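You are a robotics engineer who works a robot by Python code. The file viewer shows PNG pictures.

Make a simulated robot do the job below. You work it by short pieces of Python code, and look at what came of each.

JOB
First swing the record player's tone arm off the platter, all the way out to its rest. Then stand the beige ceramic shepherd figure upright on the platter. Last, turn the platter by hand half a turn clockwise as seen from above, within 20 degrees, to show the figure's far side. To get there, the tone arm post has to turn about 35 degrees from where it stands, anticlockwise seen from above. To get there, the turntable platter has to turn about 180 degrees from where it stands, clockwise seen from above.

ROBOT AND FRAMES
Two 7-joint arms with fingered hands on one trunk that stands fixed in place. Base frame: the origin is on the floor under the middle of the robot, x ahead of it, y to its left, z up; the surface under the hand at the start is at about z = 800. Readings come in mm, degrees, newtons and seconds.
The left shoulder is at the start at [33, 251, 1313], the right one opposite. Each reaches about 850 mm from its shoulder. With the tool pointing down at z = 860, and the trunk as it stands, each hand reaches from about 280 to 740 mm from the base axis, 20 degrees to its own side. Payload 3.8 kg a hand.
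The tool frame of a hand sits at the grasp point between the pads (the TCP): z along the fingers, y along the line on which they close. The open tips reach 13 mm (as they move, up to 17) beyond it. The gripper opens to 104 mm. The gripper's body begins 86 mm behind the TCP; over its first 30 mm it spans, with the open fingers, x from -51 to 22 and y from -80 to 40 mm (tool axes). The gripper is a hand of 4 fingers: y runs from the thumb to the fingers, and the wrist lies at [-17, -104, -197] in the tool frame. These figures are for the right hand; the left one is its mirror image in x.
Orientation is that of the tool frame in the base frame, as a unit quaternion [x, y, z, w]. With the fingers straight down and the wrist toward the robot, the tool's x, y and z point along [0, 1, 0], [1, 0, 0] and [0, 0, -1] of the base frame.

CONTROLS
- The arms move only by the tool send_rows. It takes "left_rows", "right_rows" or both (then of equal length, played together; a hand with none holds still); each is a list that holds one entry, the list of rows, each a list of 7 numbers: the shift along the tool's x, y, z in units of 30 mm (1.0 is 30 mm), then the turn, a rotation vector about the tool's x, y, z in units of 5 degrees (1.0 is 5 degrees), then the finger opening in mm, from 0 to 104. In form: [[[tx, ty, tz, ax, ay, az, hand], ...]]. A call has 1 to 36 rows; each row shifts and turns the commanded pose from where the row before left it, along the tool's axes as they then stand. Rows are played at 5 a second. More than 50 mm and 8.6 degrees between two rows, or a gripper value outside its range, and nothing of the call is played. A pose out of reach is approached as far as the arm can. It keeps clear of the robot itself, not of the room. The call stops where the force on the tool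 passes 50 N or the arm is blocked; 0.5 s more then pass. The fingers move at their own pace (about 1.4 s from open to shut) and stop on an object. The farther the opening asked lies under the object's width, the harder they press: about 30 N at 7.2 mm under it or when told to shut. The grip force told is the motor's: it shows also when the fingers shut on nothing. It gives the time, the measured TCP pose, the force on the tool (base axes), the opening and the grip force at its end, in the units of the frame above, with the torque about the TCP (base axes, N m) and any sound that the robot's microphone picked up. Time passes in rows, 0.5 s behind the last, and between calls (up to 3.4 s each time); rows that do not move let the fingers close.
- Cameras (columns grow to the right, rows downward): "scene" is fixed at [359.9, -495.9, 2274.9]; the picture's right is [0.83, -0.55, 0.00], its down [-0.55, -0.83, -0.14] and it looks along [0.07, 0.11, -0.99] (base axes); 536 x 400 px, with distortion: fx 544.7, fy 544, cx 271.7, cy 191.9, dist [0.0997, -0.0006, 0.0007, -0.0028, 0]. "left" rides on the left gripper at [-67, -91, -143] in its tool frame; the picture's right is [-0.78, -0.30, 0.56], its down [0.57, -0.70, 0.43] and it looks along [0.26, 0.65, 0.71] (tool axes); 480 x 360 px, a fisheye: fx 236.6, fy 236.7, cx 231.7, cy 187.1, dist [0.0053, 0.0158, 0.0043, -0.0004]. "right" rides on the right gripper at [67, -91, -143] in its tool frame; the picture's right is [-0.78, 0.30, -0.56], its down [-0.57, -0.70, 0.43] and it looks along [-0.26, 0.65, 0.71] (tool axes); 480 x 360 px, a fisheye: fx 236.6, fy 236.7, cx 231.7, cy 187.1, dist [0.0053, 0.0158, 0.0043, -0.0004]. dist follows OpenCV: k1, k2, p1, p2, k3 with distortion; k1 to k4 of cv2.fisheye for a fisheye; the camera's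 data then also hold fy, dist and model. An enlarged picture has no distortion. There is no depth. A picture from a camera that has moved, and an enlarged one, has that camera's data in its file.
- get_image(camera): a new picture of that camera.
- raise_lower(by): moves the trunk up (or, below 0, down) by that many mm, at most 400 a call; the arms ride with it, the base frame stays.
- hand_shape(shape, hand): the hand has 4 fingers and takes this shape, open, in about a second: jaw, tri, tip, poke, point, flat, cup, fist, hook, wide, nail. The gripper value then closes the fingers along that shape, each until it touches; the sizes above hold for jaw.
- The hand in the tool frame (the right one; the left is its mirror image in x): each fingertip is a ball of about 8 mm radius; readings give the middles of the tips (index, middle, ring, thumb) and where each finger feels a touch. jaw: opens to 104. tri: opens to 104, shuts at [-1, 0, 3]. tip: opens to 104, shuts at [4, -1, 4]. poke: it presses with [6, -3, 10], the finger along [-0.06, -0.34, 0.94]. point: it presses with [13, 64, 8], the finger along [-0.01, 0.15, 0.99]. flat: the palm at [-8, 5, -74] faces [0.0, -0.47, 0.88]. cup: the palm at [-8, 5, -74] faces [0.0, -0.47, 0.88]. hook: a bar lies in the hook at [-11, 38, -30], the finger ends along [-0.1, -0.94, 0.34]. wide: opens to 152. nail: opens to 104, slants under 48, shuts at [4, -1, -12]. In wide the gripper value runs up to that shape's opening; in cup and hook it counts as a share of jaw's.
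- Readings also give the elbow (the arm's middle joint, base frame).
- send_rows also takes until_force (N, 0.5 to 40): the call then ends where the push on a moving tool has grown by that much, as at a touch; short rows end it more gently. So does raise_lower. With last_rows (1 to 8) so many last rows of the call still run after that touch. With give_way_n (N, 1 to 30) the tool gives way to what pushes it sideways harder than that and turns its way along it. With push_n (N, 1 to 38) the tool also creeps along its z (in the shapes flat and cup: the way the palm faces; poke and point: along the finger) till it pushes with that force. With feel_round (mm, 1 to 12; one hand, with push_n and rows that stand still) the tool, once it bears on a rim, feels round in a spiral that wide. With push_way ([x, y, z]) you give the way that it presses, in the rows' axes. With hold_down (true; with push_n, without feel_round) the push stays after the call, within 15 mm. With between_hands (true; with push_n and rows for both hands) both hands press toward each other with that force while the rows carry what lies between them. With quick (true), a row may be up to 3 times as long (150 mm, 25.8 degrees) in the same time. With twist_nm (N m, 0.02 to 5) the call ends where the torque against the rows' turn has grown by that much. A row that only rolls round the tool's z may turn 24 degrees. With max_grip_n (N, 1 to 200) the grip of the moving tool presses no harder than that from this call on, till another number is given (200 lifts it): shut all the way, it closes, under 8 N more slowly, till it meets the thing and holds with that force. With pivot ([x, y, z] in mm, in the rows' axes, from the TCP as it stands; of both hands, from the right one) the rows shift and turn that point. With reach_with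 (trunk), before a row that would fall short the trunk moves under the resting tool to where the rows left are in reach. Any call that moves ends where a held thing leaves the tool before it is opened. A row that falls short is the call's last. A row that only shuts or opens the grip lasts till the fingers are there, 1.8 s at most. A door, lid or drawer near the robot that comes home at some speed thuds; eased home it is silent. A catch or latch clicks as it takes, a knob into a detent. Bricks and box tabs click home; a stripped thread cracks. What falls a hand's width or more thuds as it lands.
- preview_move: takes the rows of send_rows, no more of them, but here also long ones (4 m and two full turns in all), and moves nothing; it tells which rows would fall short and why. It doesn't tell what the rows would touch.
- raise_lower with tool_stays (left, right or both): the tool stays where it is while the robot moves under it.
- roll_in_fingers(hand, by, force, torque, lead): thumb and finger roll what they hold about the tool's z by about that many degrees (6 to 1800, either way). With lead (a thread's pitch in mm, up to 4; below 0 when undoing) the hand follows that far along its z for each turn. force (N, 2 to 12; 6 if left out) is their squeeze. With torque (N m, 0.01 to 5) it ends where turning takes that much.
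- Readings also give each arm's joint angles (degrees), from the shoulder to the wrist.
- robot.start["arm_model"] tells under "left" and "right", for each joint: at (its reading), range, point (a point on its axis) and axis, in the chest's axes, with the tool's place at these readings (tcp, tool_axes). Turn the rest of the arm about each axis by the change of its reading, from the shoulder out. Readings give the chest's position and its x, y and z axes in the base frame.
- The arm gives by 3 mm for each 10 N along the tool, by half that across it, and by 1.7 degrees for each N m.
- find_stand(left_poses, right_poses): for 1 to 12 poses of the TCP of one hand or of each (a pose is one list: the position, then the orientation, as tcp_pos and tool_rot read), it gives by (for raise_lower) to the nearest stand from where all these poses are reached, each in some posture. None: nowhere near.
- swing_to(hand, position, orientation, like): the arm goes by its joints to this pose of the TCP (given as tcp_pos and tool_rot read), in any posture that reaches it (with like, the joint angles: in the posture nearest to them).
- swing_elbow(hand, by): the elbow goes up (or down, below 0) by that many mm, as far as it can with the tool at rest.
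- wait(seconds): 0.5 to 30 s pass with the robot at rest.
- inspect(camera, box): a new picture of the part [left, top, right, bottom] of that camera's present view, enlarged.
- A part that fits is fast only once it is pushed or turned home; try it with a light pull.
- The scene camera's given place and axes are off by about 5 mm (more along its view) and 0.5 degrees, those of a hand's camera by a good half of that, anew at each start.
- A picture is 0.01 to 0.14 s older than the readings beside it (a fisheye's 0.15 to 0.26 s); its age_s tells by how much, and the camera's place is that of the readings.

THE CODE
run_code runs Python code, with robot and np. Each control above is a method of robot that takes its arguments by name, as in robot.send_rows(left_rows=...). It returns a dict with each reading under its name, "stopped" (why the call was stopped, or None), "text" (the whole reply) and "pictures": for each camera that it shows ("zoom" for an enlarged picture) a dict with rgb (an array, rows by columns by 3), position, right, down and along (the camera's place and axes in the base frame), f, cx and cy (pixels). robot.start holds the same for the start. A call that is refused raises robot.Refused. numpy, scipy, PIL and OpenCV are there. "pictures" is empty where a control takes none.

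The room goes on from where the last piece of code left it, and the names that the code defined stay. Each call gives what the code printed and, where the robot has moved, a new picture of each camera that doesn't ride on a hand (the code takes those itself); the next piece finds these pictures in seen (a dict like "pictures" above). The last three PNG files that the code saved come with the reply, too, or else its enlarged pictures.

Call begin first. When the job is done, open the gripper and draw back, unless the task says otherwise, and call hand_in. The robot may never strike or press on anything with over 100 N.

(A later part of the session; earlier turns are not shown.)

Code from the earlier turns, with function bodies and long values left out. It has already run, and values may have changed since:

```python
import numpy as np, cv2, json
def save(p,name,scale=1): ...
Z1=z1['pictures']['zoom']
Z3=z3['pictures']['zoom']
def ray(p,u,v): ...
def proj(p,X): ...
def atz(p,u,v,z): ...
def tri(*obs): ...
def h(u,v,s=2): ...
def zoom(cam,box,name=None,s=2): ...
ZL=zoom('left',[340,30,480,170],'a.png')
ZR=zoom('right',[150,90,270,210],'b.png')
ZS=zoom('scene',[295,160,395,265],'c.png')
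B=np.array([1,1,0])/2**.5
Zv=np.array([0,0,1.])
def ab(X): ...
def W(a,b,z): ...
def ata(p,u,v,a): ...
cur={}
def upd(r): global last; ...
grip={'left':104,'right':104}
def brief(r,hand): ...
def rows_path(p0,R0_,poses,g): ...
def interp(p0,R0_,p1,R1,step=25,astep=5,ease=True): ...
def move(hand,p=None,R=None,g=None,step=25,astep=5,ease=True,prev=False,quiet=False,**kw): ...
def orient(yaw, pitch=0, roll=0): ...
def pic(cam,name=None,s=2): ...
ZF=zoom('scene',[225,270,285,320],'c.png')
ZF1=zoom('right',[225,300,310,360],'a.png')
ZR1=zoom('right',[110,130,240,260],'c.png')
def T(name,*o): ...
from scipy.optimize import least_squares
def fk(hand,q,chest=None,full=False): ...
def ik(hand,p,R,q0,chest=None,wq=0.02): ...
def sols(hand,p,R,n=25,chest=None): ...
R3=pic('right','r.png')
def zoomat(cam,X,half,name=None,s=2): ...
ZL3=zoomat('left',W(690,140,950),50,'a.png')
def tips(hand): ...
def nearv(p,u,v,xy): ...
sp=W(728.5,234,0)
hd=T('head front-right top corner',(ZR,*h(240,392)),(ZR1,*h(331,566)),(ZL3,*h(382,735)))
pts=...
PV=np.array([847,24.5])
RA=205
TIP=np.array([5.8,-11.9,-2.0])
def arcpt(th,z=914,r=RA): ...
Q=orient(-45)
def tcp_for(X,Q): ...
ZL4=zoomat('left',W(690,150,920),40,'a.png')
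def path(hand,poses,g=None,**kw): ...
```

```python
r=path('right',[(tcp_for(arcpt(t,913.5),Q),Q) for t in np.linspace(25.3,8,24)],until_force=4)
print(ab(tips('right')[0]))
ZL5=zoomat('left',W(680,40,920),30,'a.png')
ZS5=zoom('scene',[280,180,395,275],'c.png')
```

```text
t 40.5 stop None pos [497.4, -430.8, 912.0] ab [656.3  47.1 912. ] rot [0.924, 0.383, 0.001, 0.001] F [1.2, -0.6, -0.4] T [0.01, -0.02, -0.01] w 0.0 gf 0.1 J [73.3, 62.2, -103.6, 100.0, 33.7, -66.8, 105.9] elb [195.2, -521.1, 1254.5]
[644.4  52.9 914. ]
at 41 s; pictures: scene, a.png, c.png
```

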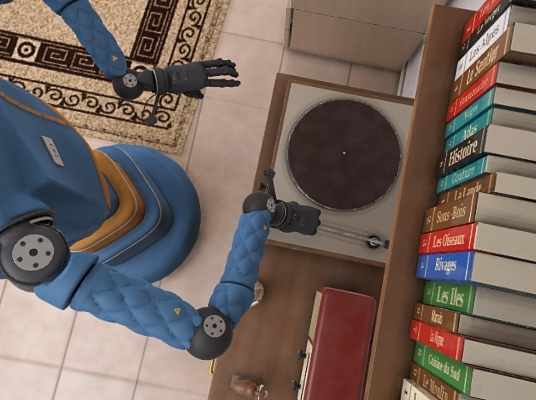

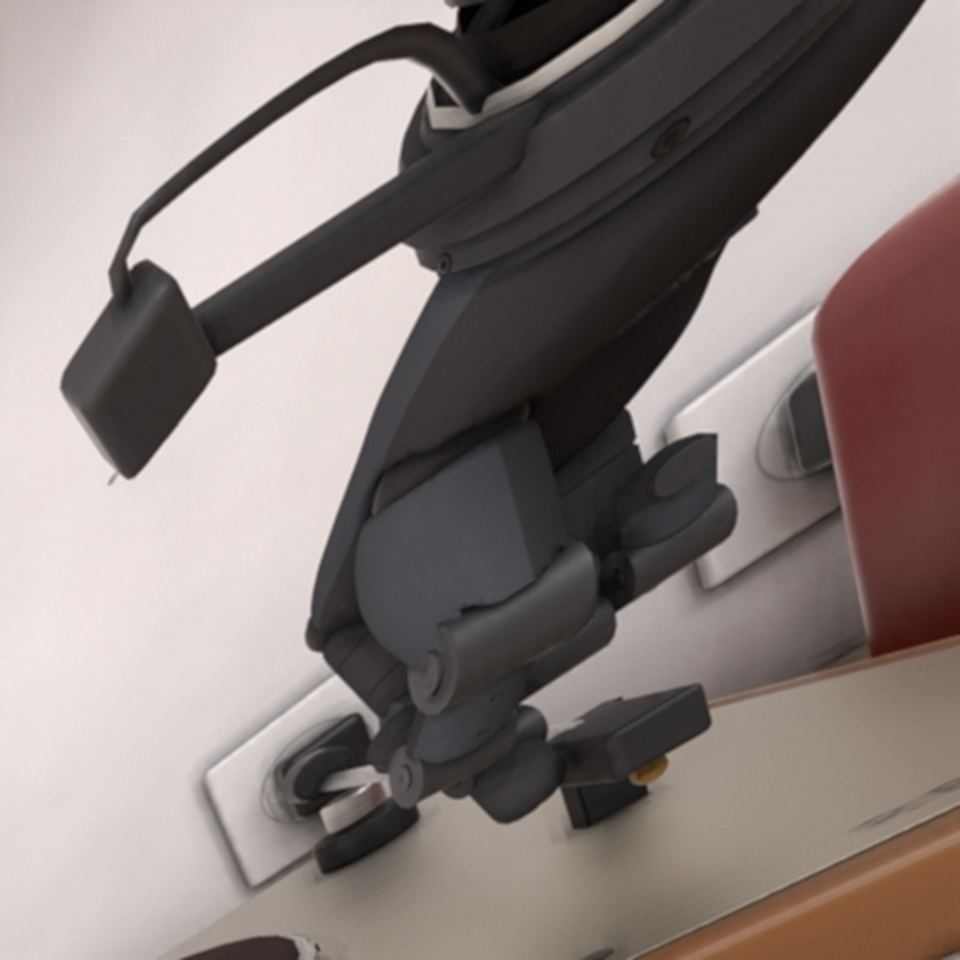

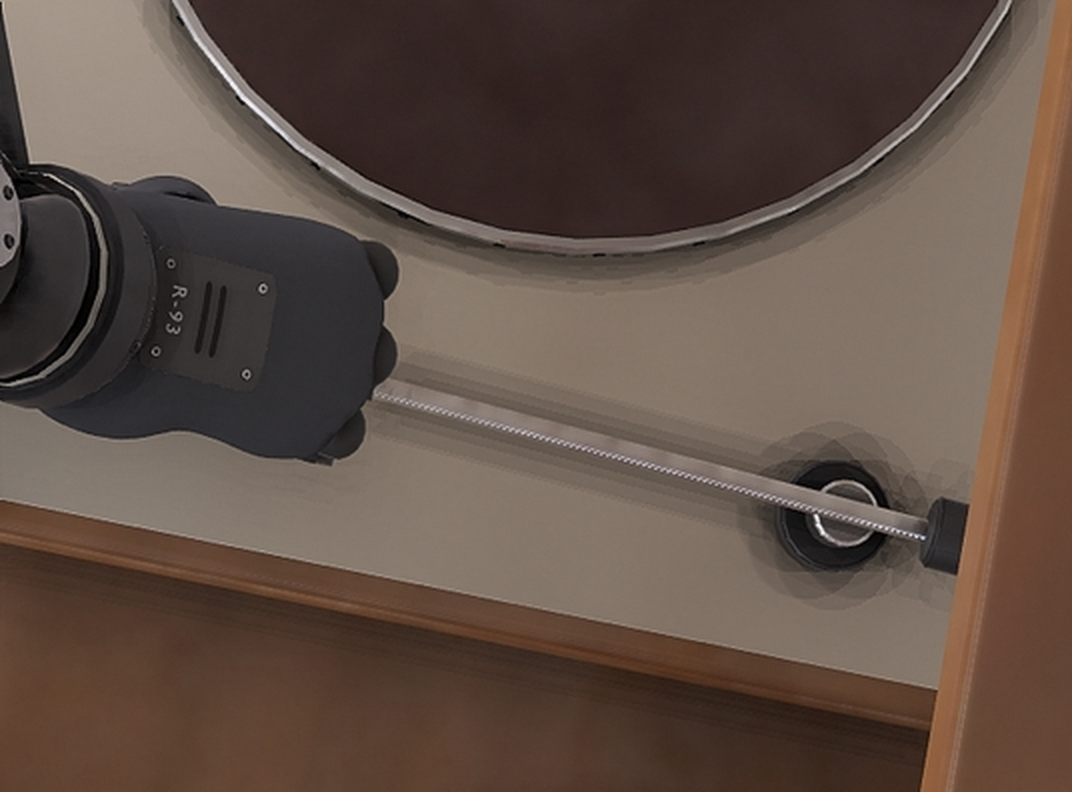

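```python
r=path('right',[(tcp_for(arcpt(t,913.5),Q),Q) for t in np.linspace(7.8,3.0,24)],until_force=2.5)
print(ab(tips('right')[0])); print(r['text'][-600:])
ZS5=zoom('scene',[280,180,395,275],'c.png')
def armang(p,uv1,uv2):
    a1=ab(atz(p,*h(*uv1),917));a2=ab(atz(p,*h(*uv2),917)); return np.degrees(np.arctan2(a1[1]-a2[1],a2[0]-a1[0]))
print(armang(ZS,(375,213),(808,662)))
print(armang(ZS5,(0,500),(935,688)))
```

```text
t 45.5 stop stopped in row 22 (right hand): the force on the tool changed by as much as was asked; the commanded pose now lies on the row's line, as far along as the tool got pos [486.3, -437.5, 909.7] ab [653.2  34.5 909.7] rot [0.924, 0.383, -0.002, -0.004] F [0.8, 1.8, 0.4] T [0.05, 0.03, -0.02] w 0.0 gf 0.0 J [72.7, 64.2, -103.4, 101.2, 33.7, -66.2, 105.3] elb [186.2, -527.9, 1256.4]
    right_touch: [[-2.0, -9.6, -3.5], -, -, -]
[642.4  40.5 911.5]
3, -3.0, -45.5], [-29.4, -7.0, -53.7], [17.8, 3.5, -33.9]]
right_touch: [[-2.0, -9.6, -3.5], -, -, -]
right_joint angles: [72.7, 64.2, -103.4, 101.2, 33.7, -66.2, 105.3]
right_elbow: [186.2, -527.9, 1256.4]
right joints allow a turn about the tool's z of: [140.0, -50.0]
trunk travel left (down, up): [-468.0, 288.0]
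chest position: [15.4, -0.9, 1317.7]
chest axes: [[0.9994, 0.0, -0.0359], [0.0, 1.0, 0.0008], [0.0359, -0.0008, 0.9994]]
stopped in row 22 (right hand): the force on the tool changed by as much as was asked; the commanded pose now lies on the row's line, as far along as the tool got
35.09952113577131
-0.2635668364375275
at 45 s; pictures: scene, c.png
```

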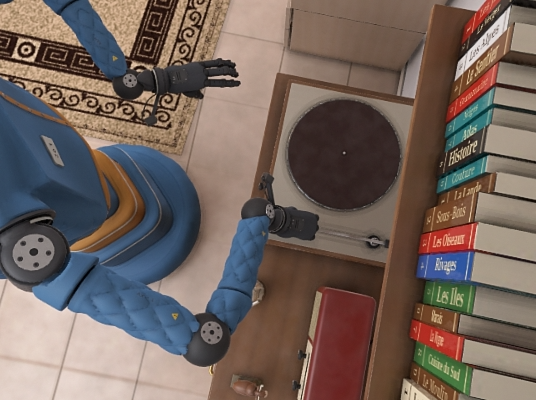

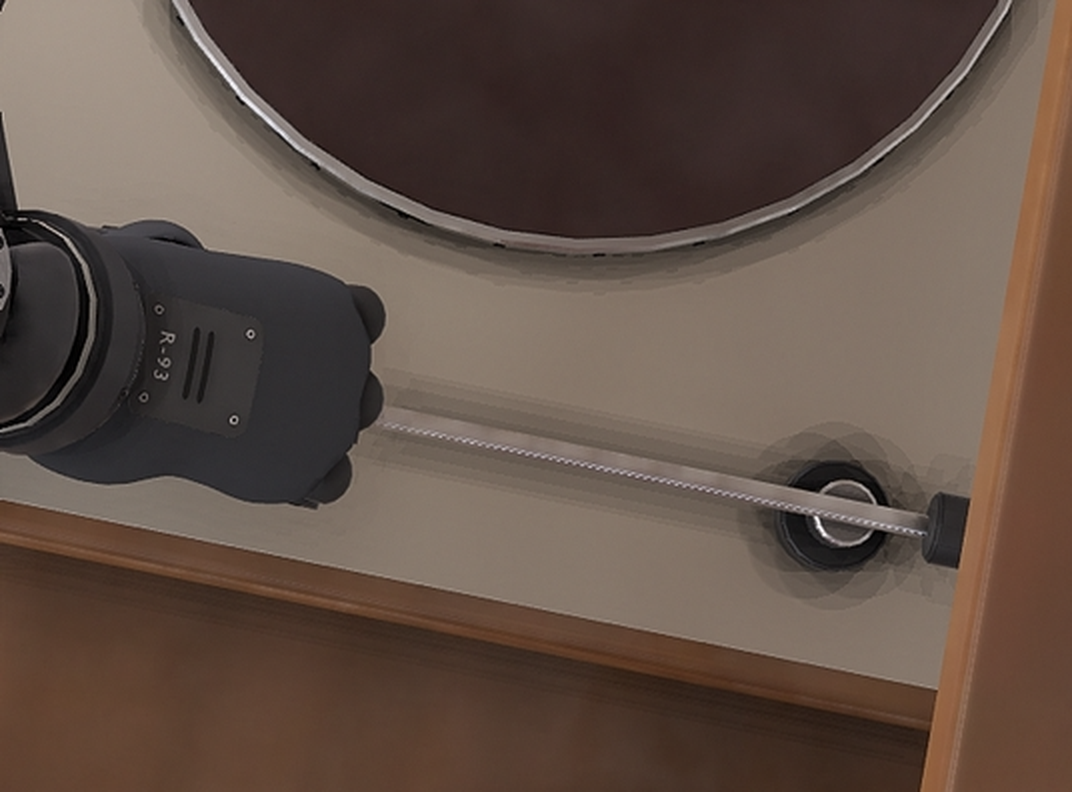

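```python
print(armang(ZS5,(385,416),(925,524)))
r=move('right',cur['right']['p']+12*B+2*Zv,Q,step=4)
r=move('right',cur['right']['p']+90*Zv,Q,step=15)
r=move('right',W(600,130,1060),Q)
r=upd(robot.hand_shape(shape='jaw',hand='right')); grip['right']=104
ZS6=zoom('scene',[280,180,395,275],'c.png')
ZL6=zoomat('left',W(680,40,920),30,'a.png')
```

```text
-0.2800015804251474
t 47.1 stop None pos [495.0, -428.5, 913.0] ab [653.  47. 913.] rot [0.924, 0.382, 0.0, -0.001] F [0.2, 0.1, 0.2] T [0.02, -0.01, 0.01] w 0.0 gf 0.0 J [72.8, 62.5, -102.8, 100.7, 33.7, -67.4, 105.7] elb [195.4, -524.2, 1256.0]
t 49.4 stop None pos [494.1, -430.1, 1001.7] ab [ 653.5   45.3 1001.7] rot [0.923, 0.384, 0.003, 0.002] F [0.2, -0.1, 0.2] T [-0.01, 0.03, -0.02] w 0.0 gf 0.0 J [80.0, 68.2, -96.9, 109.5, 40.8, -76.5, 98.0] elb [174.7, -540.6, 1284.3]
t 51.3 stop None pos [517.0, -332.4, 1061.0] ab [ 600.6  130.5 1061. ] rot [0.924, 0.383, -0.003, 0.001] F [0.7, -0.1, 1.1] T [-0.01, -0.01, 0.01] w 0.0 gf 0.0 J [86.6, 54.9, -94.2, 110.9, 47.9, -91.6, 103.1] elb [240.8, -500.3, 1296.7]
at 53 s; pictures: scene, c.png, a.png
```

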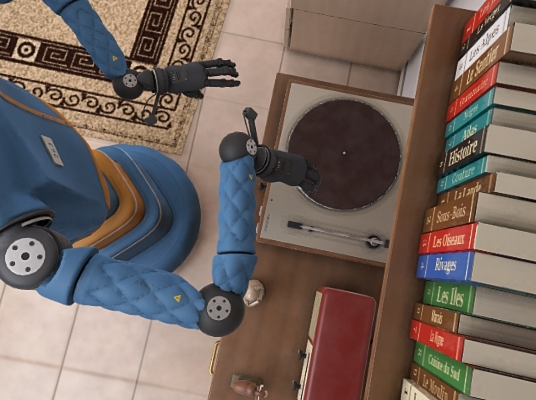

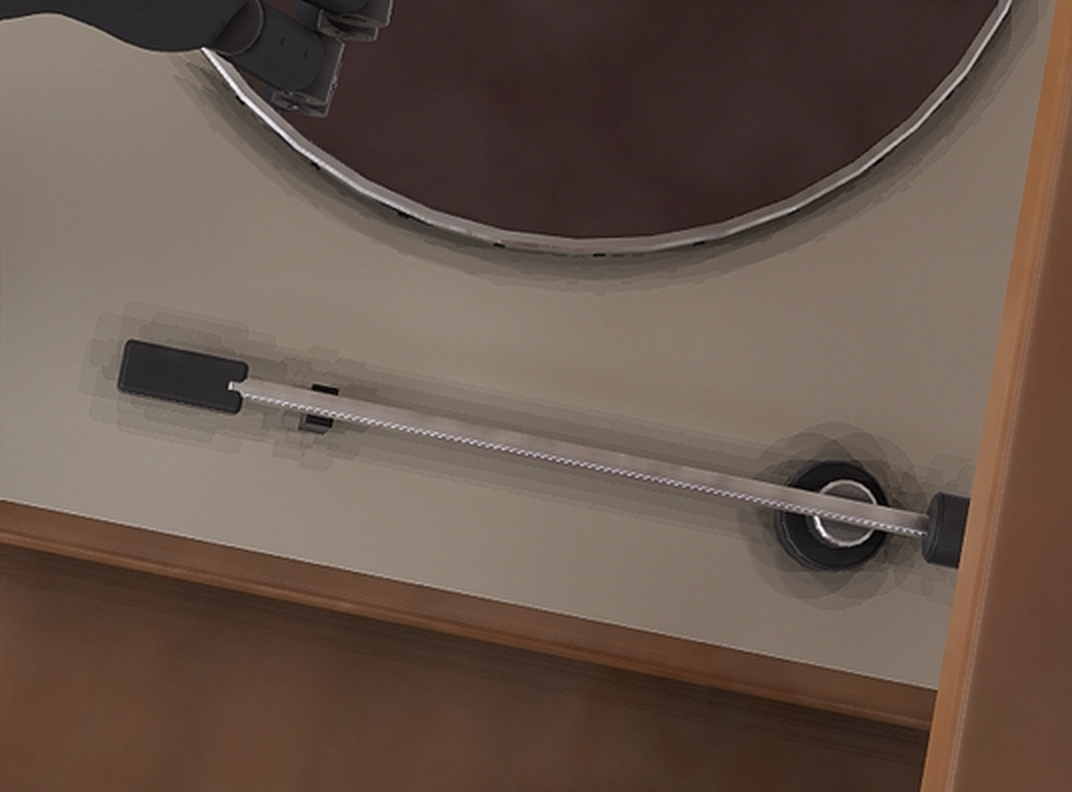

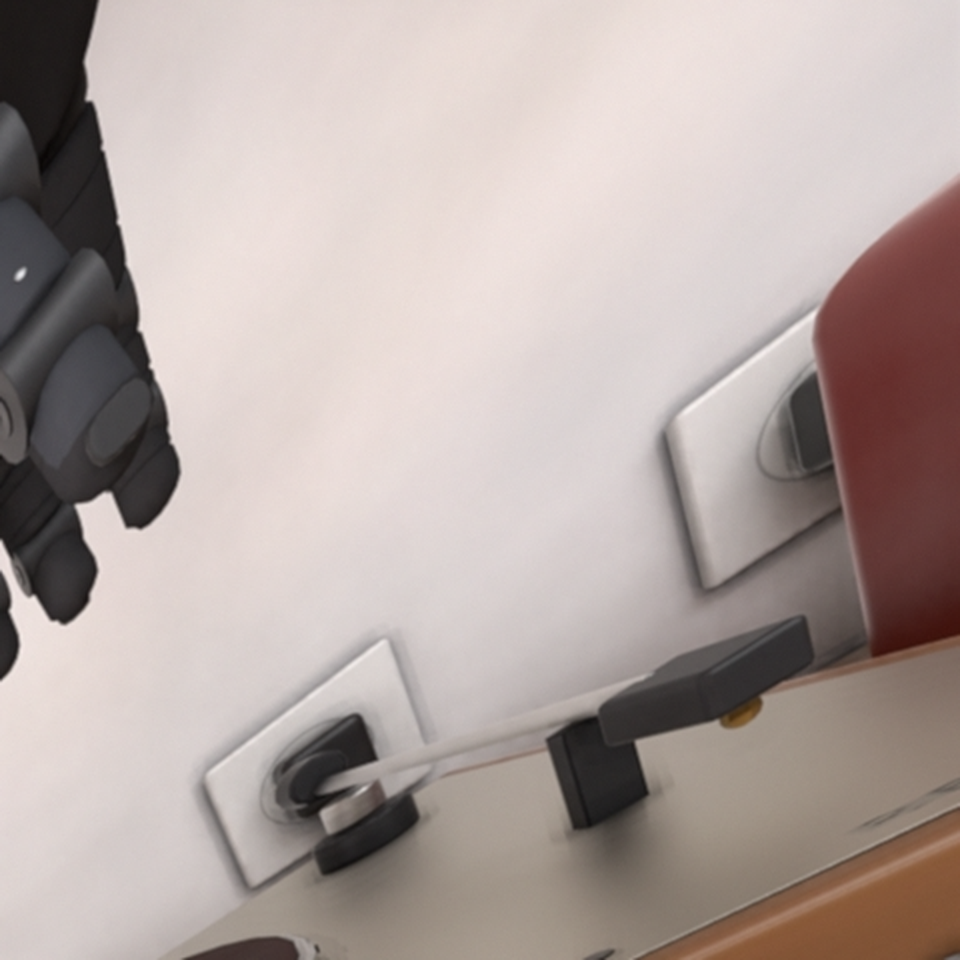

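```python
r=move('left',(400,-110,930),orient(-85,30),prev=True)
if 'every row' in r['text']:
    r=move('left',(400,-110,930),orient(-85,30))
    L5=pic('left','l.png')
    ZF2=zoomat('left',W(569,-163,875),42,'a.png')
```

```text
every row is in reach
left fingertips at the last pose, as now bent (base frame): [[393.0, -163.0, 957.0], [416.0, -162.0, 957.0], [440.0, -158.0, 960.0], [396.0, -58.0, 899.0]]
t 59.7 stop None pos [399.9, -110.0, 931.0] ab [360.6 205.  931. ] rot [0.964, 0.043, 0.013, 0.261] F [-0.6, 0.1, -0.3] T [0.0, 0.0, 0.01] w 103.7 gf 0.1 J [65.8, 21.0, -104.2, 89.7, -32.6, 7.1, 93.1] elb [308.5, 341.3, 1171.0]
at 60 s; pictures: scene, l.png, a.png
```

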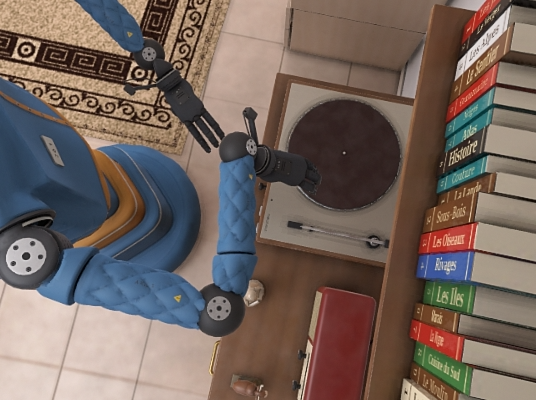

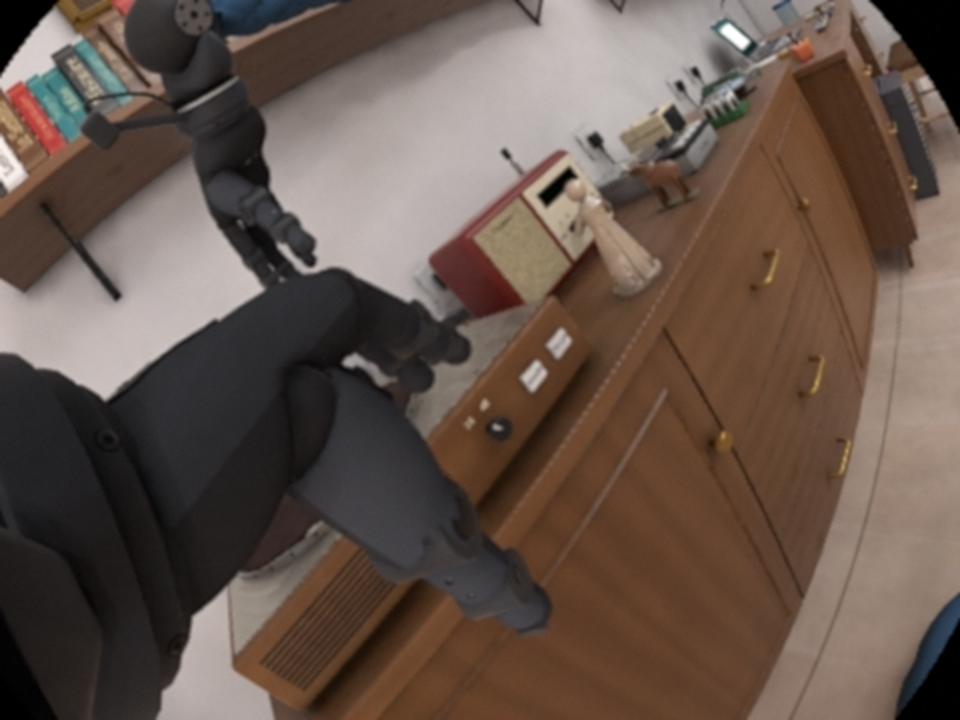

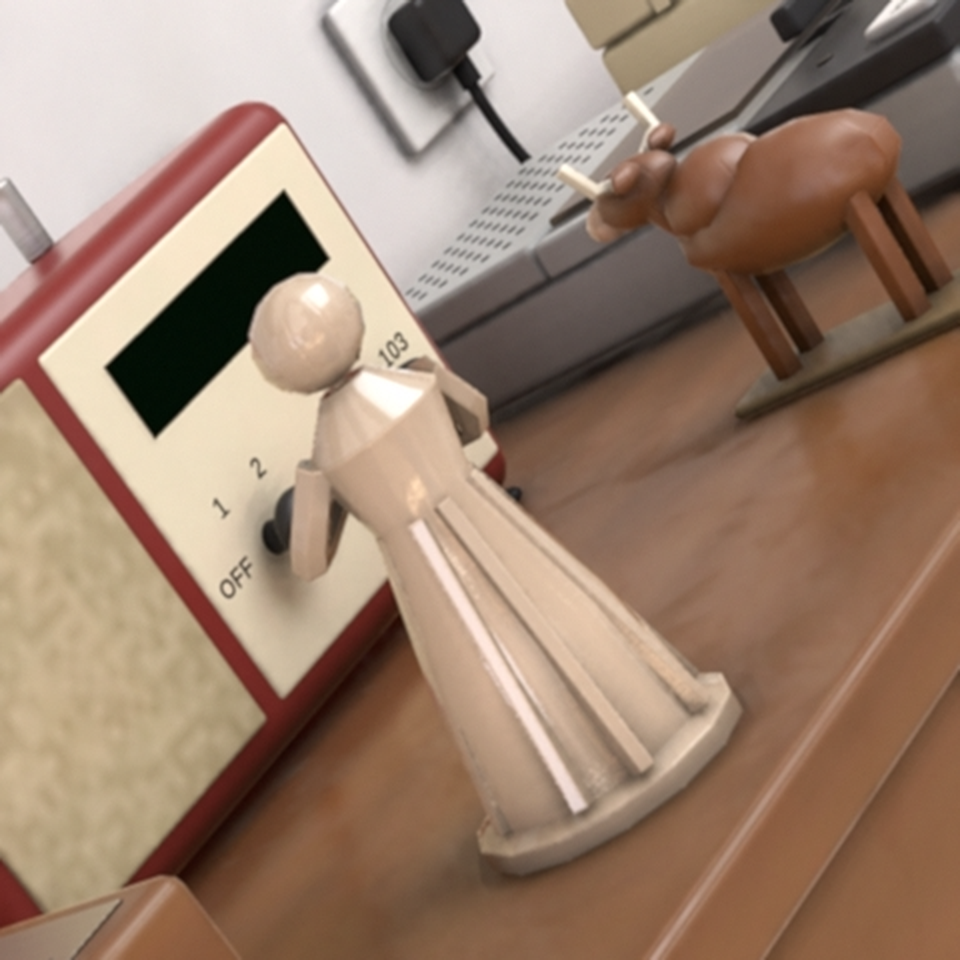

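```python
HD=T('head',(Z3,*h(672,414)),(ZF1,*h(727,631)),(ZF2,*h(307,333)))
T('head2',(ZF1,*h(727,631)),(ZF2,*h(307,333)))
print('scene',ab(atz(ZF,*h(475,398),935)), 'scene base',ab(atz(ZF,*h(490,357),805)))
for n,uv in dict(top=(278,282),neck=(340,386),shL=(318,468),shR=(437,378),waistL=(378,538),waistR=(470,465),baseL=(480,848),baseR=(727,676),baseLb=(495,868),baseRb=(743,708),headL=(264,372),headR=(353,294),elbL=(310,578)).items():
    print(n,ab(nearv(ZF2,*h(*uv),HD)))
for n,uv in dict(hands=(640,475),elb=(470,400)).items(): pass
T('hand',(ZF,*h(610,478)),(ZF1,*h(633,462)))
T('elbL',(ZF,*h(635,280)),(ZF1,*h(470,400)),(ZF2,*h(310,572)))
for yaw in (-67,-45,-20,0):
    print(yaw); o=sols('right',np.r_[HD[:2],930],orient(yaw),n=10)
```

```text
head [ 285.6 -520.9  934. ] ab [ 570.3 -166.4  934. ] [3.8, 3.4, 2.9]
head2 [ 282.7 -523.9  931.9] ab [ 570.4 -170.6  931.9] [2.1, 2.1]
scene [ 570.3 -172.1  935. ] scene base [ 567.9 -172.4  805. ]
top [ 568.9 -167.6  944.4]
neck [ 569.9 -166.7  916.9]
shL [ 580.  -157.4  904.7]
shR [ 556.  -178.1  904.8]
waistL [ 578.4 -158.9  882.4]
waistR [ 559.3 -175.6  883.7]
baseL [ 592.9 -143.9  802.7]
baseR [ 542.  -188.3  805.4]
baseLb [ 592.8 -144.1  795.9]
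baseRb [ 542.6 -187.9  796.2]
headL [ 578.6 -158.8  930.3]
headR [ 560.  -175.   931.8]
elbL [ 590.7 -146.4  884.6]
hand [ 290.8 -547.8  899.1] ab [ 593.  -181.7  899.1] [0.6, 0.6]
elbL [ 311.5 -525.6  886. ] ab [ 591.9 -151.4  886. ] [2.1, 1.7, 2.2]
-67
16 [  69.   94. -110.  128.   25.  -74.  126.] [  37. -574. 1306.]
15 [  2.  -8.  46. 128. -16. -86.  15.] [  52. -229.  996.]
15 [  2.  -8.  47. 128. -17. -86.  14.] [  56. -226.  996.]
10 [  -8.   96.  -38.  128. -154.   71.  -48.] [  59. -573. 1327.]
9 [  44.   93.  -87.  127. -155.   73.  -53.] [  43. -574. 1311.]
0 [ 26. -23.  70. 128. -24. -75. -14.] [ 171. -150. 1042.]
0 [170.  84. 144. 128.  26. -71. 132.] [  61. -573. 1329.]
0 [ 21. -21.  64. 128. 157.  78. 172.] [ 146. -162. 1027.]
0 [ 27. -23.  70. 128. -24. -75. -14.] [ 171. -150. 1043.]
0 [ -37.   57.   16.  128. -164.   86.  -87.] [ -52. -524. 1168.]
-45
17 [  67.  100. -111.  127.   15.  -56.  110.] [   3. -573. 1321.]
17 [ -4.  -2.  49. 127.   5. -85.  -2.] [  20. -260.  995.]
17 [ -6.  -1.  48. 127.   6. -85.   0.] [  11. -267.  996.]
4 [ 58. -19. 104. 127. -15. -78. -71.] [ 293. -175. 1139.]
2 [ -60.  145.  -29.  127.  -10.  -52. -165.] [ 273. -445. 1416.]
1 [ -33.   32.   30.  127. -163.   75. -135.] [ -95. -435. 1086.]
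0 [153.  70. 147. 127.   7. -51. 140.] [ 101. -559. 1391.]
0 [ 60. -18. 105. 127. 164.  77. 108.] [ 297. -177. 1144.]
0 [  76.  101. -119.  127. -164.   56.  -73.] [  -4. -572. 1314.]
-20
21 [  59.  105. -106.  123.   10.  -32.   92.] [ -15. -570. 1341.]
21 [  3.  -2.  60. 123.  22. -92. -34.] [  52. -266.  995.]
21 [-20.  15.  45. 123.  34. -78.  -8.] [ -60. -356. 1027.]
15 [ 62.  -8. 109. 123. -17. -95. -99.] [ 311. -232. 1151.]
10 [ -40.   36.   36.  123. -142.   60. -162.] [-114. -456. 1116.]
9 [161.  68. 134. 123. -18. -34. 140.] [  90. -557. 1405.]
5 [ -61.   57.   36.  123. -146.   44. -135.] [-100. -529. 1222.]
0 [ -57.  139.  -36.  123.  -37.  -52. -172.] [ 247. -473. 1417.]
0 [ 61.  -9. 107. 123. 164.  96.  83.] [ 306. -230. 1144.]
0 [  75.  106. -119.  123. -164.   33.  -97.] [ -33. -567. 1323.]
0
27 [-26.  25.  45. 117.  53. -73. -23.] [ -79. -407. 1058.]
21 [  89.  110. -126.  117. -131.   20. -149.] [ -57. -561. 1306.]
10 [  13.   -1.   70.  117.   25. -105.  -61.] [ 107. -275. 1004.]
9 [  64.   -1.  109.  117.  -24. -106. -118.] [ 315. -272. 1159.]
0 [ -64.   58.   40.  117. -121.   34. -172.] [ -98. -534. 1234.]
0 [ 136.  138. -141.  117. -121.   53.  172.] [-112. -481. 1143.]
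0 [ 55.  -4. 102. 117. 164. 109.  72.] [ 289. -259. 1119.]
0 [142.  58. 140. 117. -59. -34. 172.] [ 150. -534. 1424.]
0 [  51.  105.  -99.  117. -164.   12. -108.] [ -12. -569. 1352.]
0 [ -64.   58.   40.  117. -121.   35. -172.] [ -98. -534. 1234.]
at 60 s; pictures: none, as the robot has not moved
```

```python
QG=orient(-55)
r=upd(robot.hand_shape(shape='tri',hand='right'))
r=move('right',W(570,-166,1050),QG,prev=True)
r=move('right',W(570,-166,1050),QG,g=64)
r=move('right',W(570,-166,985),QG,g=64,step=12)
print(r['right_fingertips'])
R6=pic('right','r.png')
ZF3=zoomat('left',W(569,-163,950),42,'a.png')
ZF4=zoomat('right',W(569,-163,930),60,'b.png')
print(proj(ZF3,tips('right'))*2, proj(ZF4,tips('right'))*2)
```

```text
every row is in reach
right fingertips at the last pose, as now bent (base frame): [[328.0, -559.0, 1046.0], [311.0, -575.0, 1045.0], [257.0, -531.0, 1101.0], [251.0, -470.0, 1048.0]]
t 67.6 stop None pos [284.7, -520.0, 1048.6] ab [ 569.  -166.4 1048.6] rot [0.954, 0.3, 0.0, -0.003] F [0.0, 0.5, -0.5] T [0.0, -0.01, -0.04] w 63.7 gf 0.0 J [80.3, 110.8, -97.0, 139.9, 40.7, -75.4, 95.3] elb [-54.1, -562.0, 1325.0]
t 69.7 stop None pos [287.1, -519.4, 985.4] ab [ 570.3 -164.3  985.4] rot [0.954, 0.301, -0.001, 0.002] F [-1.2, 0.6, 0.3] T [0.01, 0.01, -0.01] w 63.7 gf 0.1 J [75.0, 104.5, -106.5, 135.1, 28.1, -69.9, 106.2] elb [-20.6, -569.1, 1321.7]
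[[10.0, 40.2, 3.8], [-10.7, 40.5, 3.9], [-29.7, -7.0, -53.8], [-0.3, -40.4, 3.2]]
[[250.15570824 521.08687774]
 [302.10507344 473.9928582 ]
 [315.44764339 130.33235711]
 [460.91253982 356.76717467]] [[ 775.98011342    7.00037281]
 [ 898.65505817   95.24703787]
 [1329.48060363  373.55535298]
 [ 619.78471632  664.10361025]]
at 70 s; pictures: scene, r.png, a.png, b.png
```

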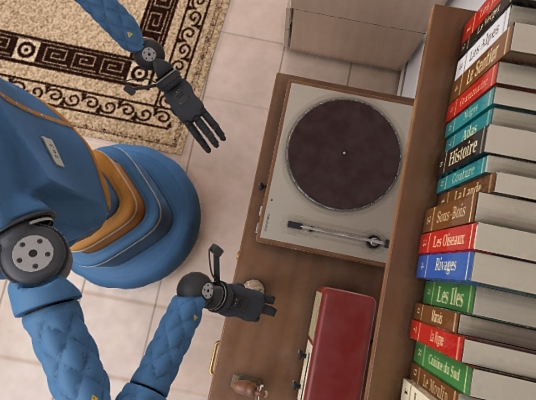

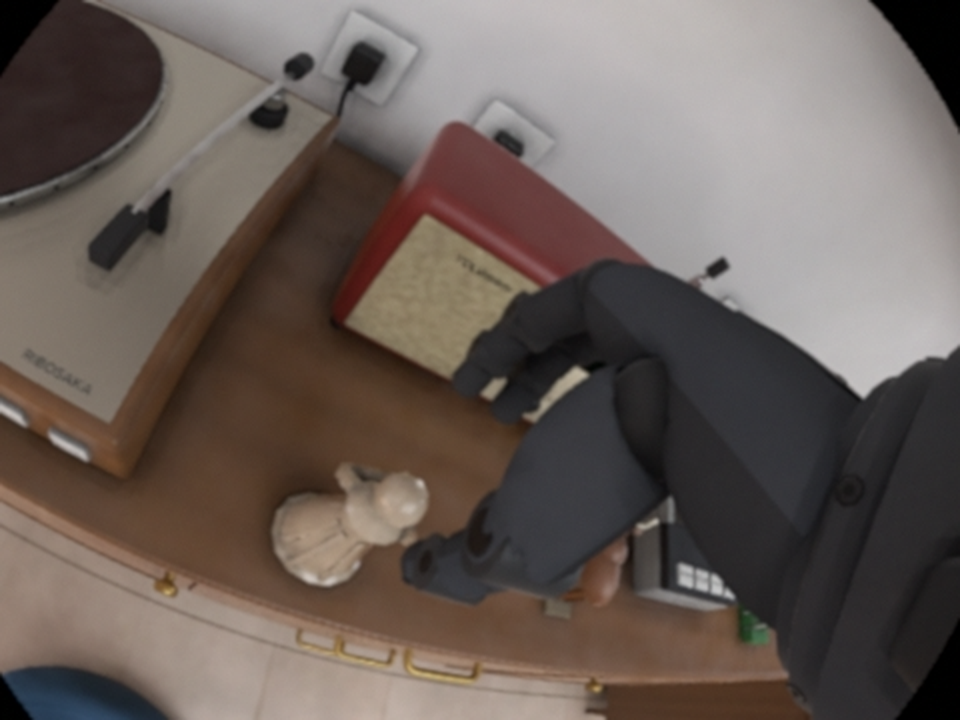

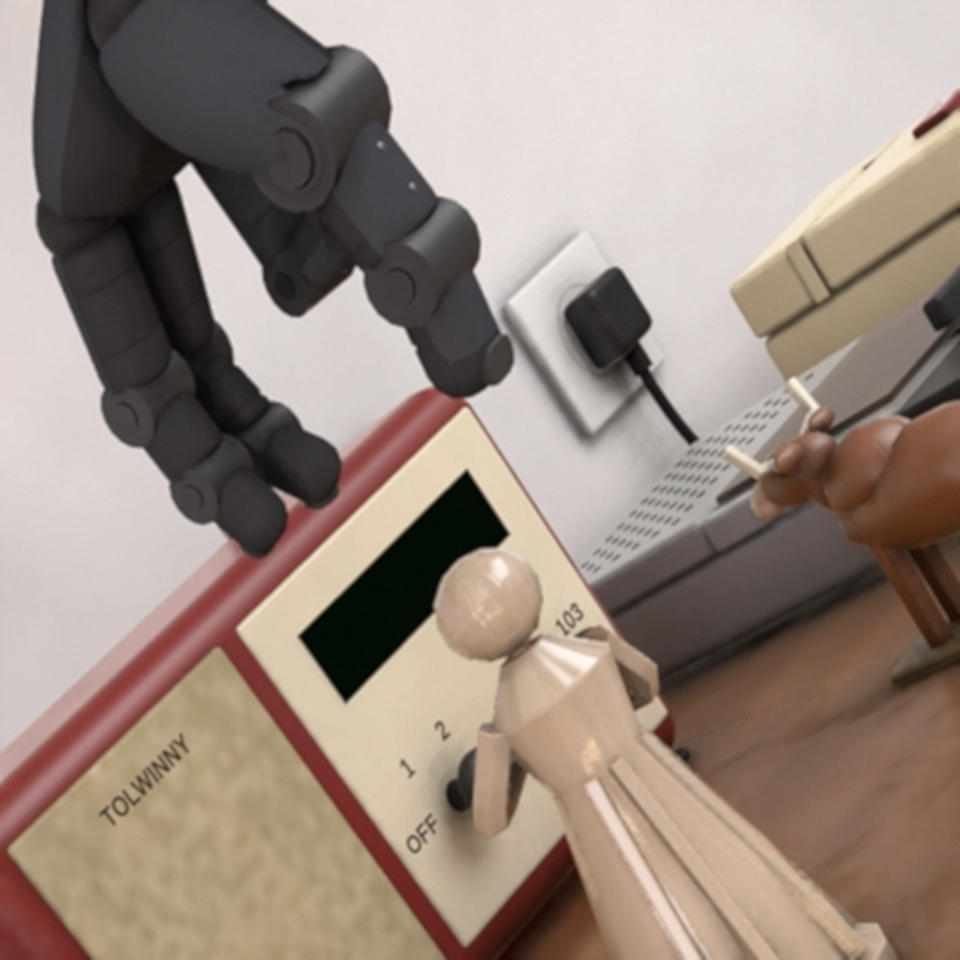

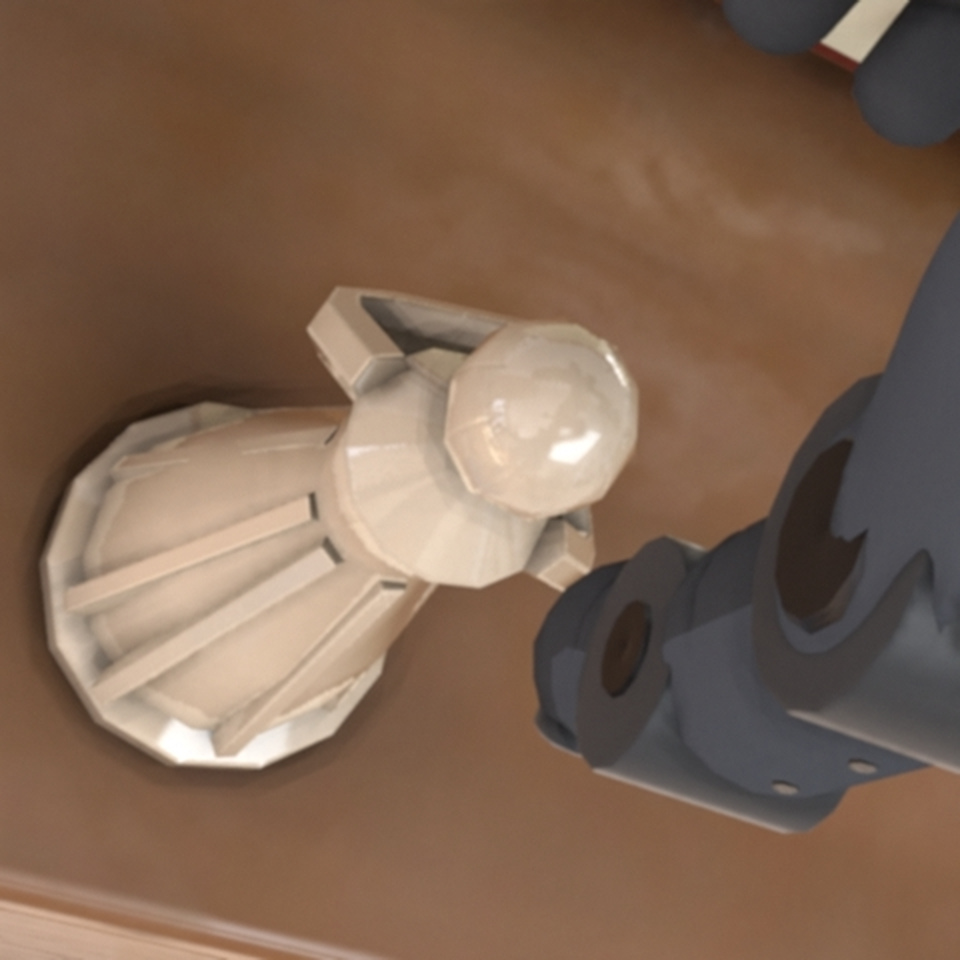

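```python
HD=T('head',(ZF3,*h(488,604)),(ZF4,*h(542,418)))
T('idx',(ZF3,*h(252,519)),(ZF4,*h(785,-8))); print(ab(tips('right')[0]))
T('mid',(ZF3,*h(306,470)),(ZF4,*h(914,87))); print(ab(tips('right')[1]))
```

```text
head [ 285.5 -519.8  931.6] ab [ 569.4 -165.7  931.6] [0.9, 0.9]
idx [ 318.7 -548.7  982.1] ab [ 613.3 -162.6  982.1] [1.0, 1.0]
[ 611.6 -161.4  981.7]
mid [ 301.  -561.6  981.9] ab [ 610.  -184.3  981.9] [0.8, 0.8]
[ 608.3 -181.8  981.7]
at 70 s; pictures: none, as the robot has not moved
```

```python
G=W(568.5,-164.7,930)
r=move('right',G+20*Zv,QG,g=56,step=8)
r=move('right',G,QG,g=56,step=4,until_force=3)
print(r['right_fingertips'], [ab(x) for x in tips('right')])
ZF5=zoomat('left',W(569,-163,920),30,'a.png')
ZF6=zoomat('right',W(569,-163,930),70,'b.png')
```

```text
t 71.5 stop None pos [284.0, -518.3, 951.2] ab [ 567.3 -165.7  951.2] rot [0.953, 0.302, 0.002, -0.002] F [-0.7, 0.1, 0.6] T [0.01, -0.01, 0.03] w 55.8 gf 0.1 J [72.1, 100.8, -110.9, 131.6, 22.4, -66.5, 112.5] elb [-0.7, -574.6, 1316.1]
t 73.5 stop None pos [286.8, -519.6, 929.5] ab [ 570.2 -164.6  929.5] rot [0.953, 0.302, 0.001, 0.004] F [0.2, 0.2, 0.4] T [0.0, 0.01, -0.01] w 55.8 gf 0.1 J [70.4, 97.6, -113.2, 129.1, 18.7, -65.9, 116.7] elb [16.1, -577.1, 1310.3]
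[[9.8, 35.7, 3.7], [-11.4, 36.0, 4.0], [-29.7, -7.0, -53.8], [-0.2, -36.8, 3.1]] [array([ 607.1, -161.1,  926.1]), array([ 603.8, -182. ,  925.8]), array([ 557.8, -192.6,  983.3]), array([ 533.9, -158.5,  926.1])]
at 74 s; pictures: scene, a.png, b.png
```

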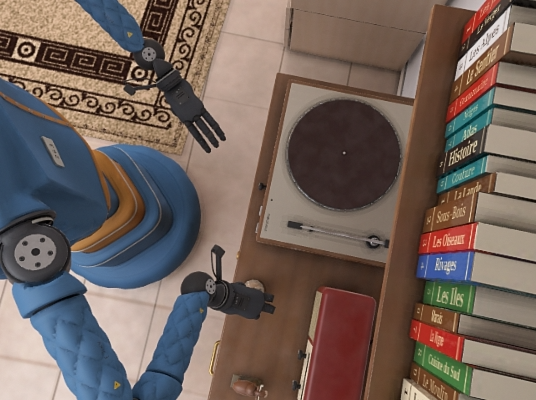

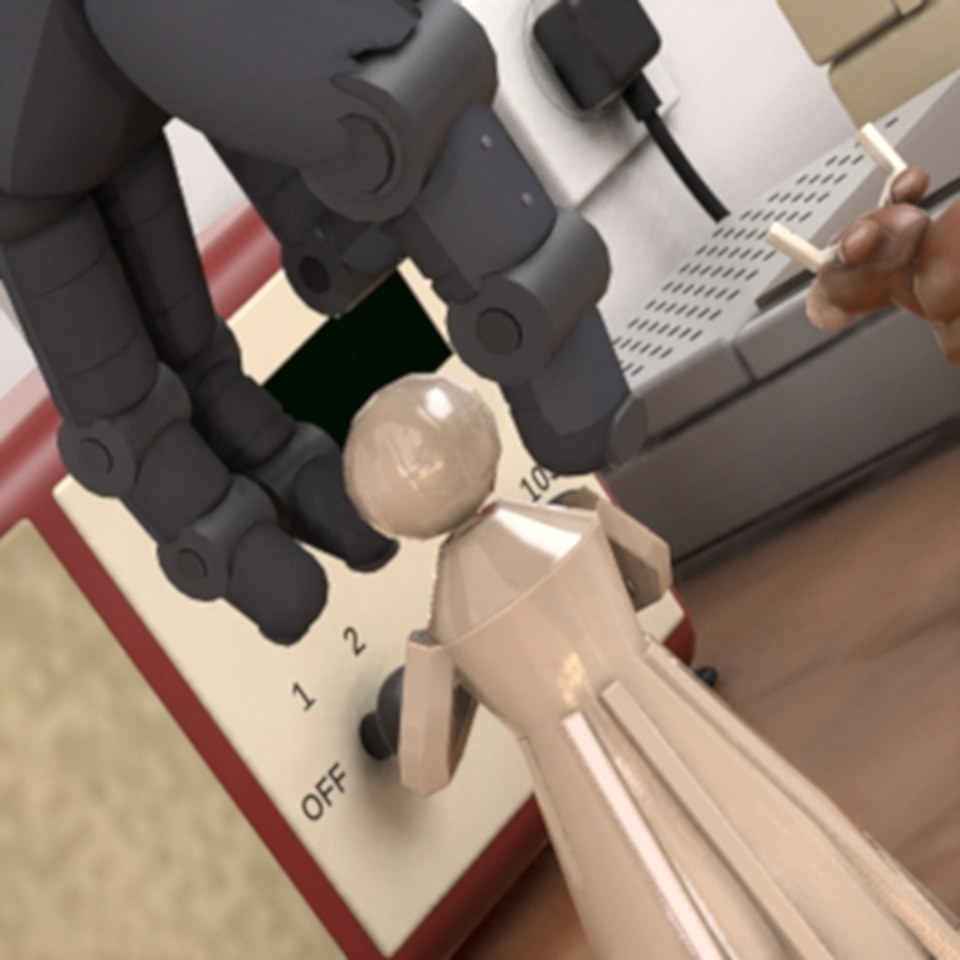

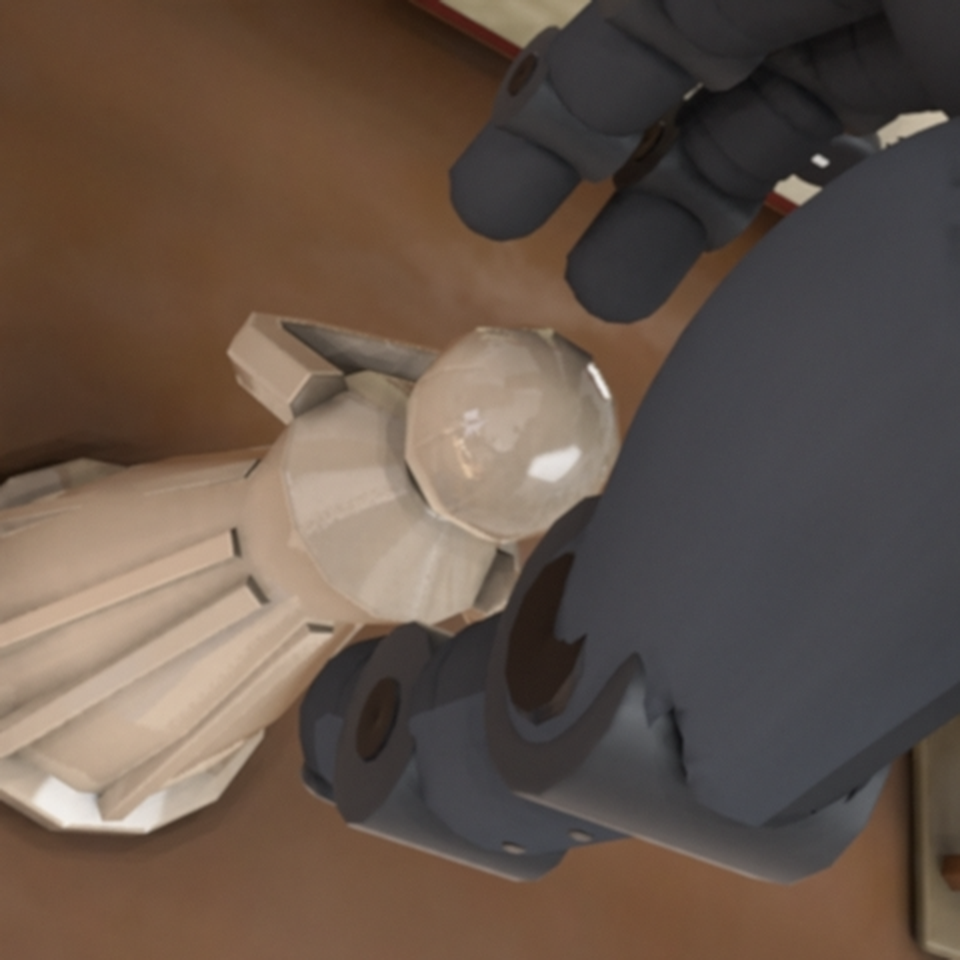

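```python
r=move('right',W(567.5,-164.3,930),QG,g=56,step=4)
rows=[[0,0,0,0,0,0,g] for g in (50,45,40,36,32,28,24,20,15,10,5,0,0,0)]
r=upd(robot.send_rows(right_rows=[rows],max_grip_n=12)); grip['right']=0; brief(r,'right'); print(r['right_fingertips'])
ZF7=zoomat('left',W(569,-163,875),42,'a.png')
ZF8=zoomat('right',W(569,-163,930),70,'b.png')
```

```text
t 74.0 stop None pos [284.8, -517.2, 928.8] ab [ 567.1 -164.3  928.8] rot [0.955, 0.297, -0.003, 0.0] F [0.1, 0.5, 0.1] T [0.0, 0.02, 0.0] w 55.8 gf 0.0 J [70.4, 97.5, -113.0, 129.5, 19.6, -66.5, 116.7] elb [16.1, -577.1, 1310.3]
t 78.6 stop None pos [284.8, -517.2, 928.4] ab [ 567.1 -164.3  928.4] rot [0.955, 0.297, -0.003, 0.0] F [0.2, 0.3, -0.4] T [-0.01, -0.02, -0.03] w 19.8 gf 8.7 J [70.4, 97.5, -113.0, 129.4, 19.6, -66.5, 116.7] elb [15.8, -575.7, 1308.6]
    right_touch: [[5.8, 12.8, -1.6], [-8.5, 11.0, -0.5], -, [-0.3, -10.3, -1.1]]
[[7.3, 15.8, 3.3], [-10.8, 14.7, 3.6], [-30.1, -4.9, -63.7], [-0.3, -15.4, 2.6]]
at 79 s; pictures: scene, a.png, b.png
```

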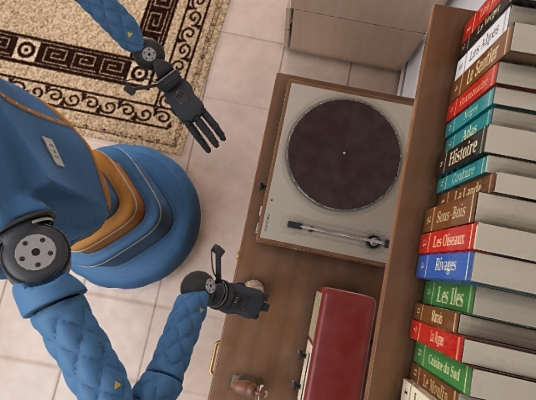

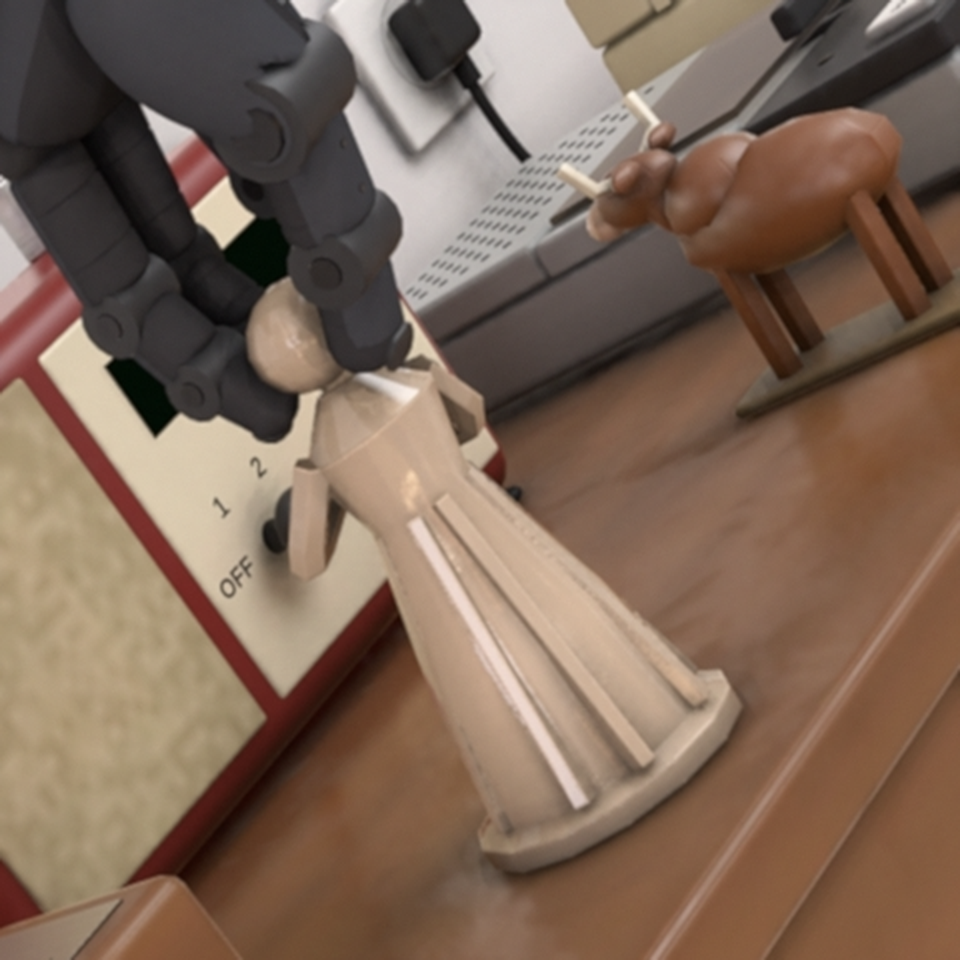

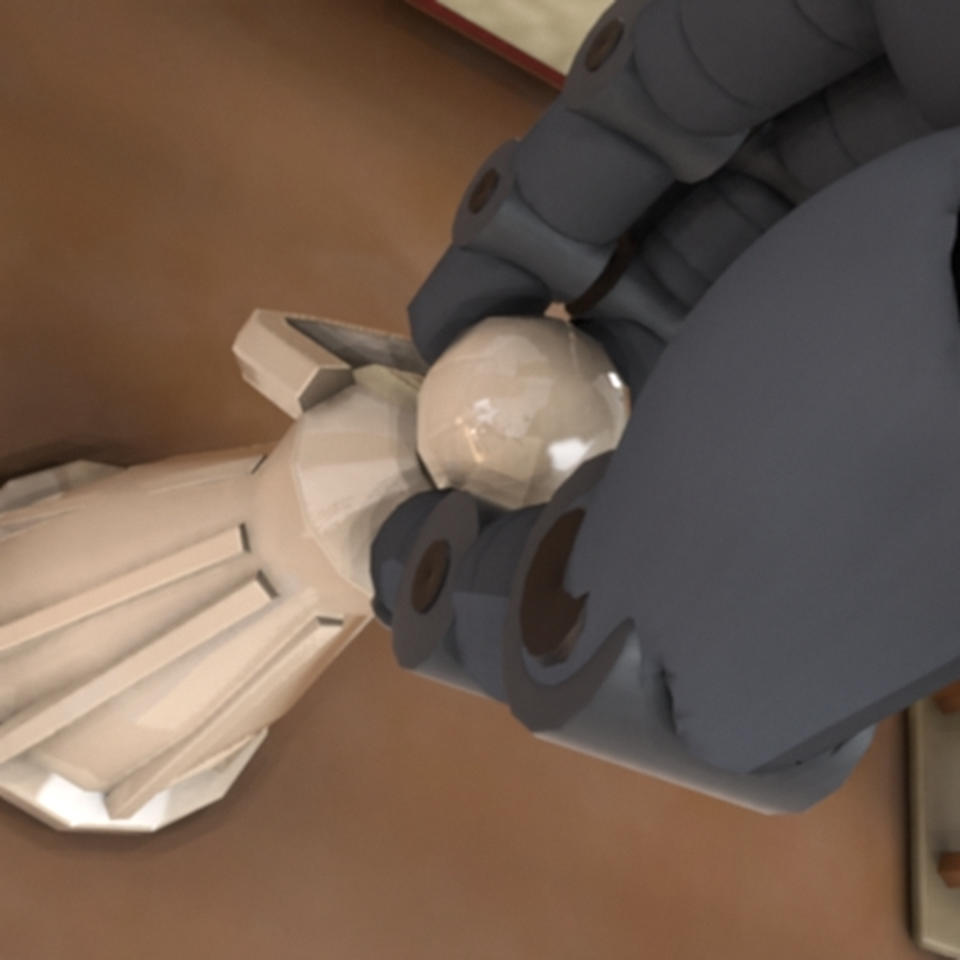

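```python
G0=cur['right']['p'].copy()
r=move('right',G0+15*Zv,QG,step=3)
r=upd(robot.wait(seconds=1)); brief(r,'right'); print(r['right_fingertips'])
ZF9=zoomat('left',W(569,-163,875),42,'a.png')
```

```text
t 80.7 stop None pos [284.7, -516.0, 944.6] ab [ 566.2 -163.6  944.6] rot [0.953, 0.302, 0.001, -0.004] F [0.1, 0.1, -2.9] T [0.01, 0.0, 0.01] w 15.6 gf 11.7 J [71.1, 99.9, -110.9, 131.2, 21.9, -66.4, 113.7] elb [0.7, -574.6, 1315.2]
    right_touch: [[5.8, 12.3, -1.4], [-8.6, 11.4, 0.1], -, [-0.1, -9.6, -2.0]]
t 81.7 stop None pos [284.9, -516.5, 944.3] ab [ 566.7 -163.8  944.3] rot [0.953, 0.302, 0.001, -0.004] F [-0.5, -0.2, -2.3] T [0.01, 0.0, -0.02] w 15.6 gf 11.7 J [71.1, 99.8, -110.9, 131.1, 21.9, -66.3, 113.6] elb [0.7, -574.6, 1315.2]
    right_touch: [[5.6, 13.7, -1.3], [-7.7, 11.3, -0.5], -, [-0.5, -10.0, -2.1]]
[[8.2, 15.9, 3.9], [-10.8, 14.7, 3.6], [-30.1, -4.2, -63.9], [-0.4, -14.1, 1.7]]
at 82 s; pictures: scene, a.png
```

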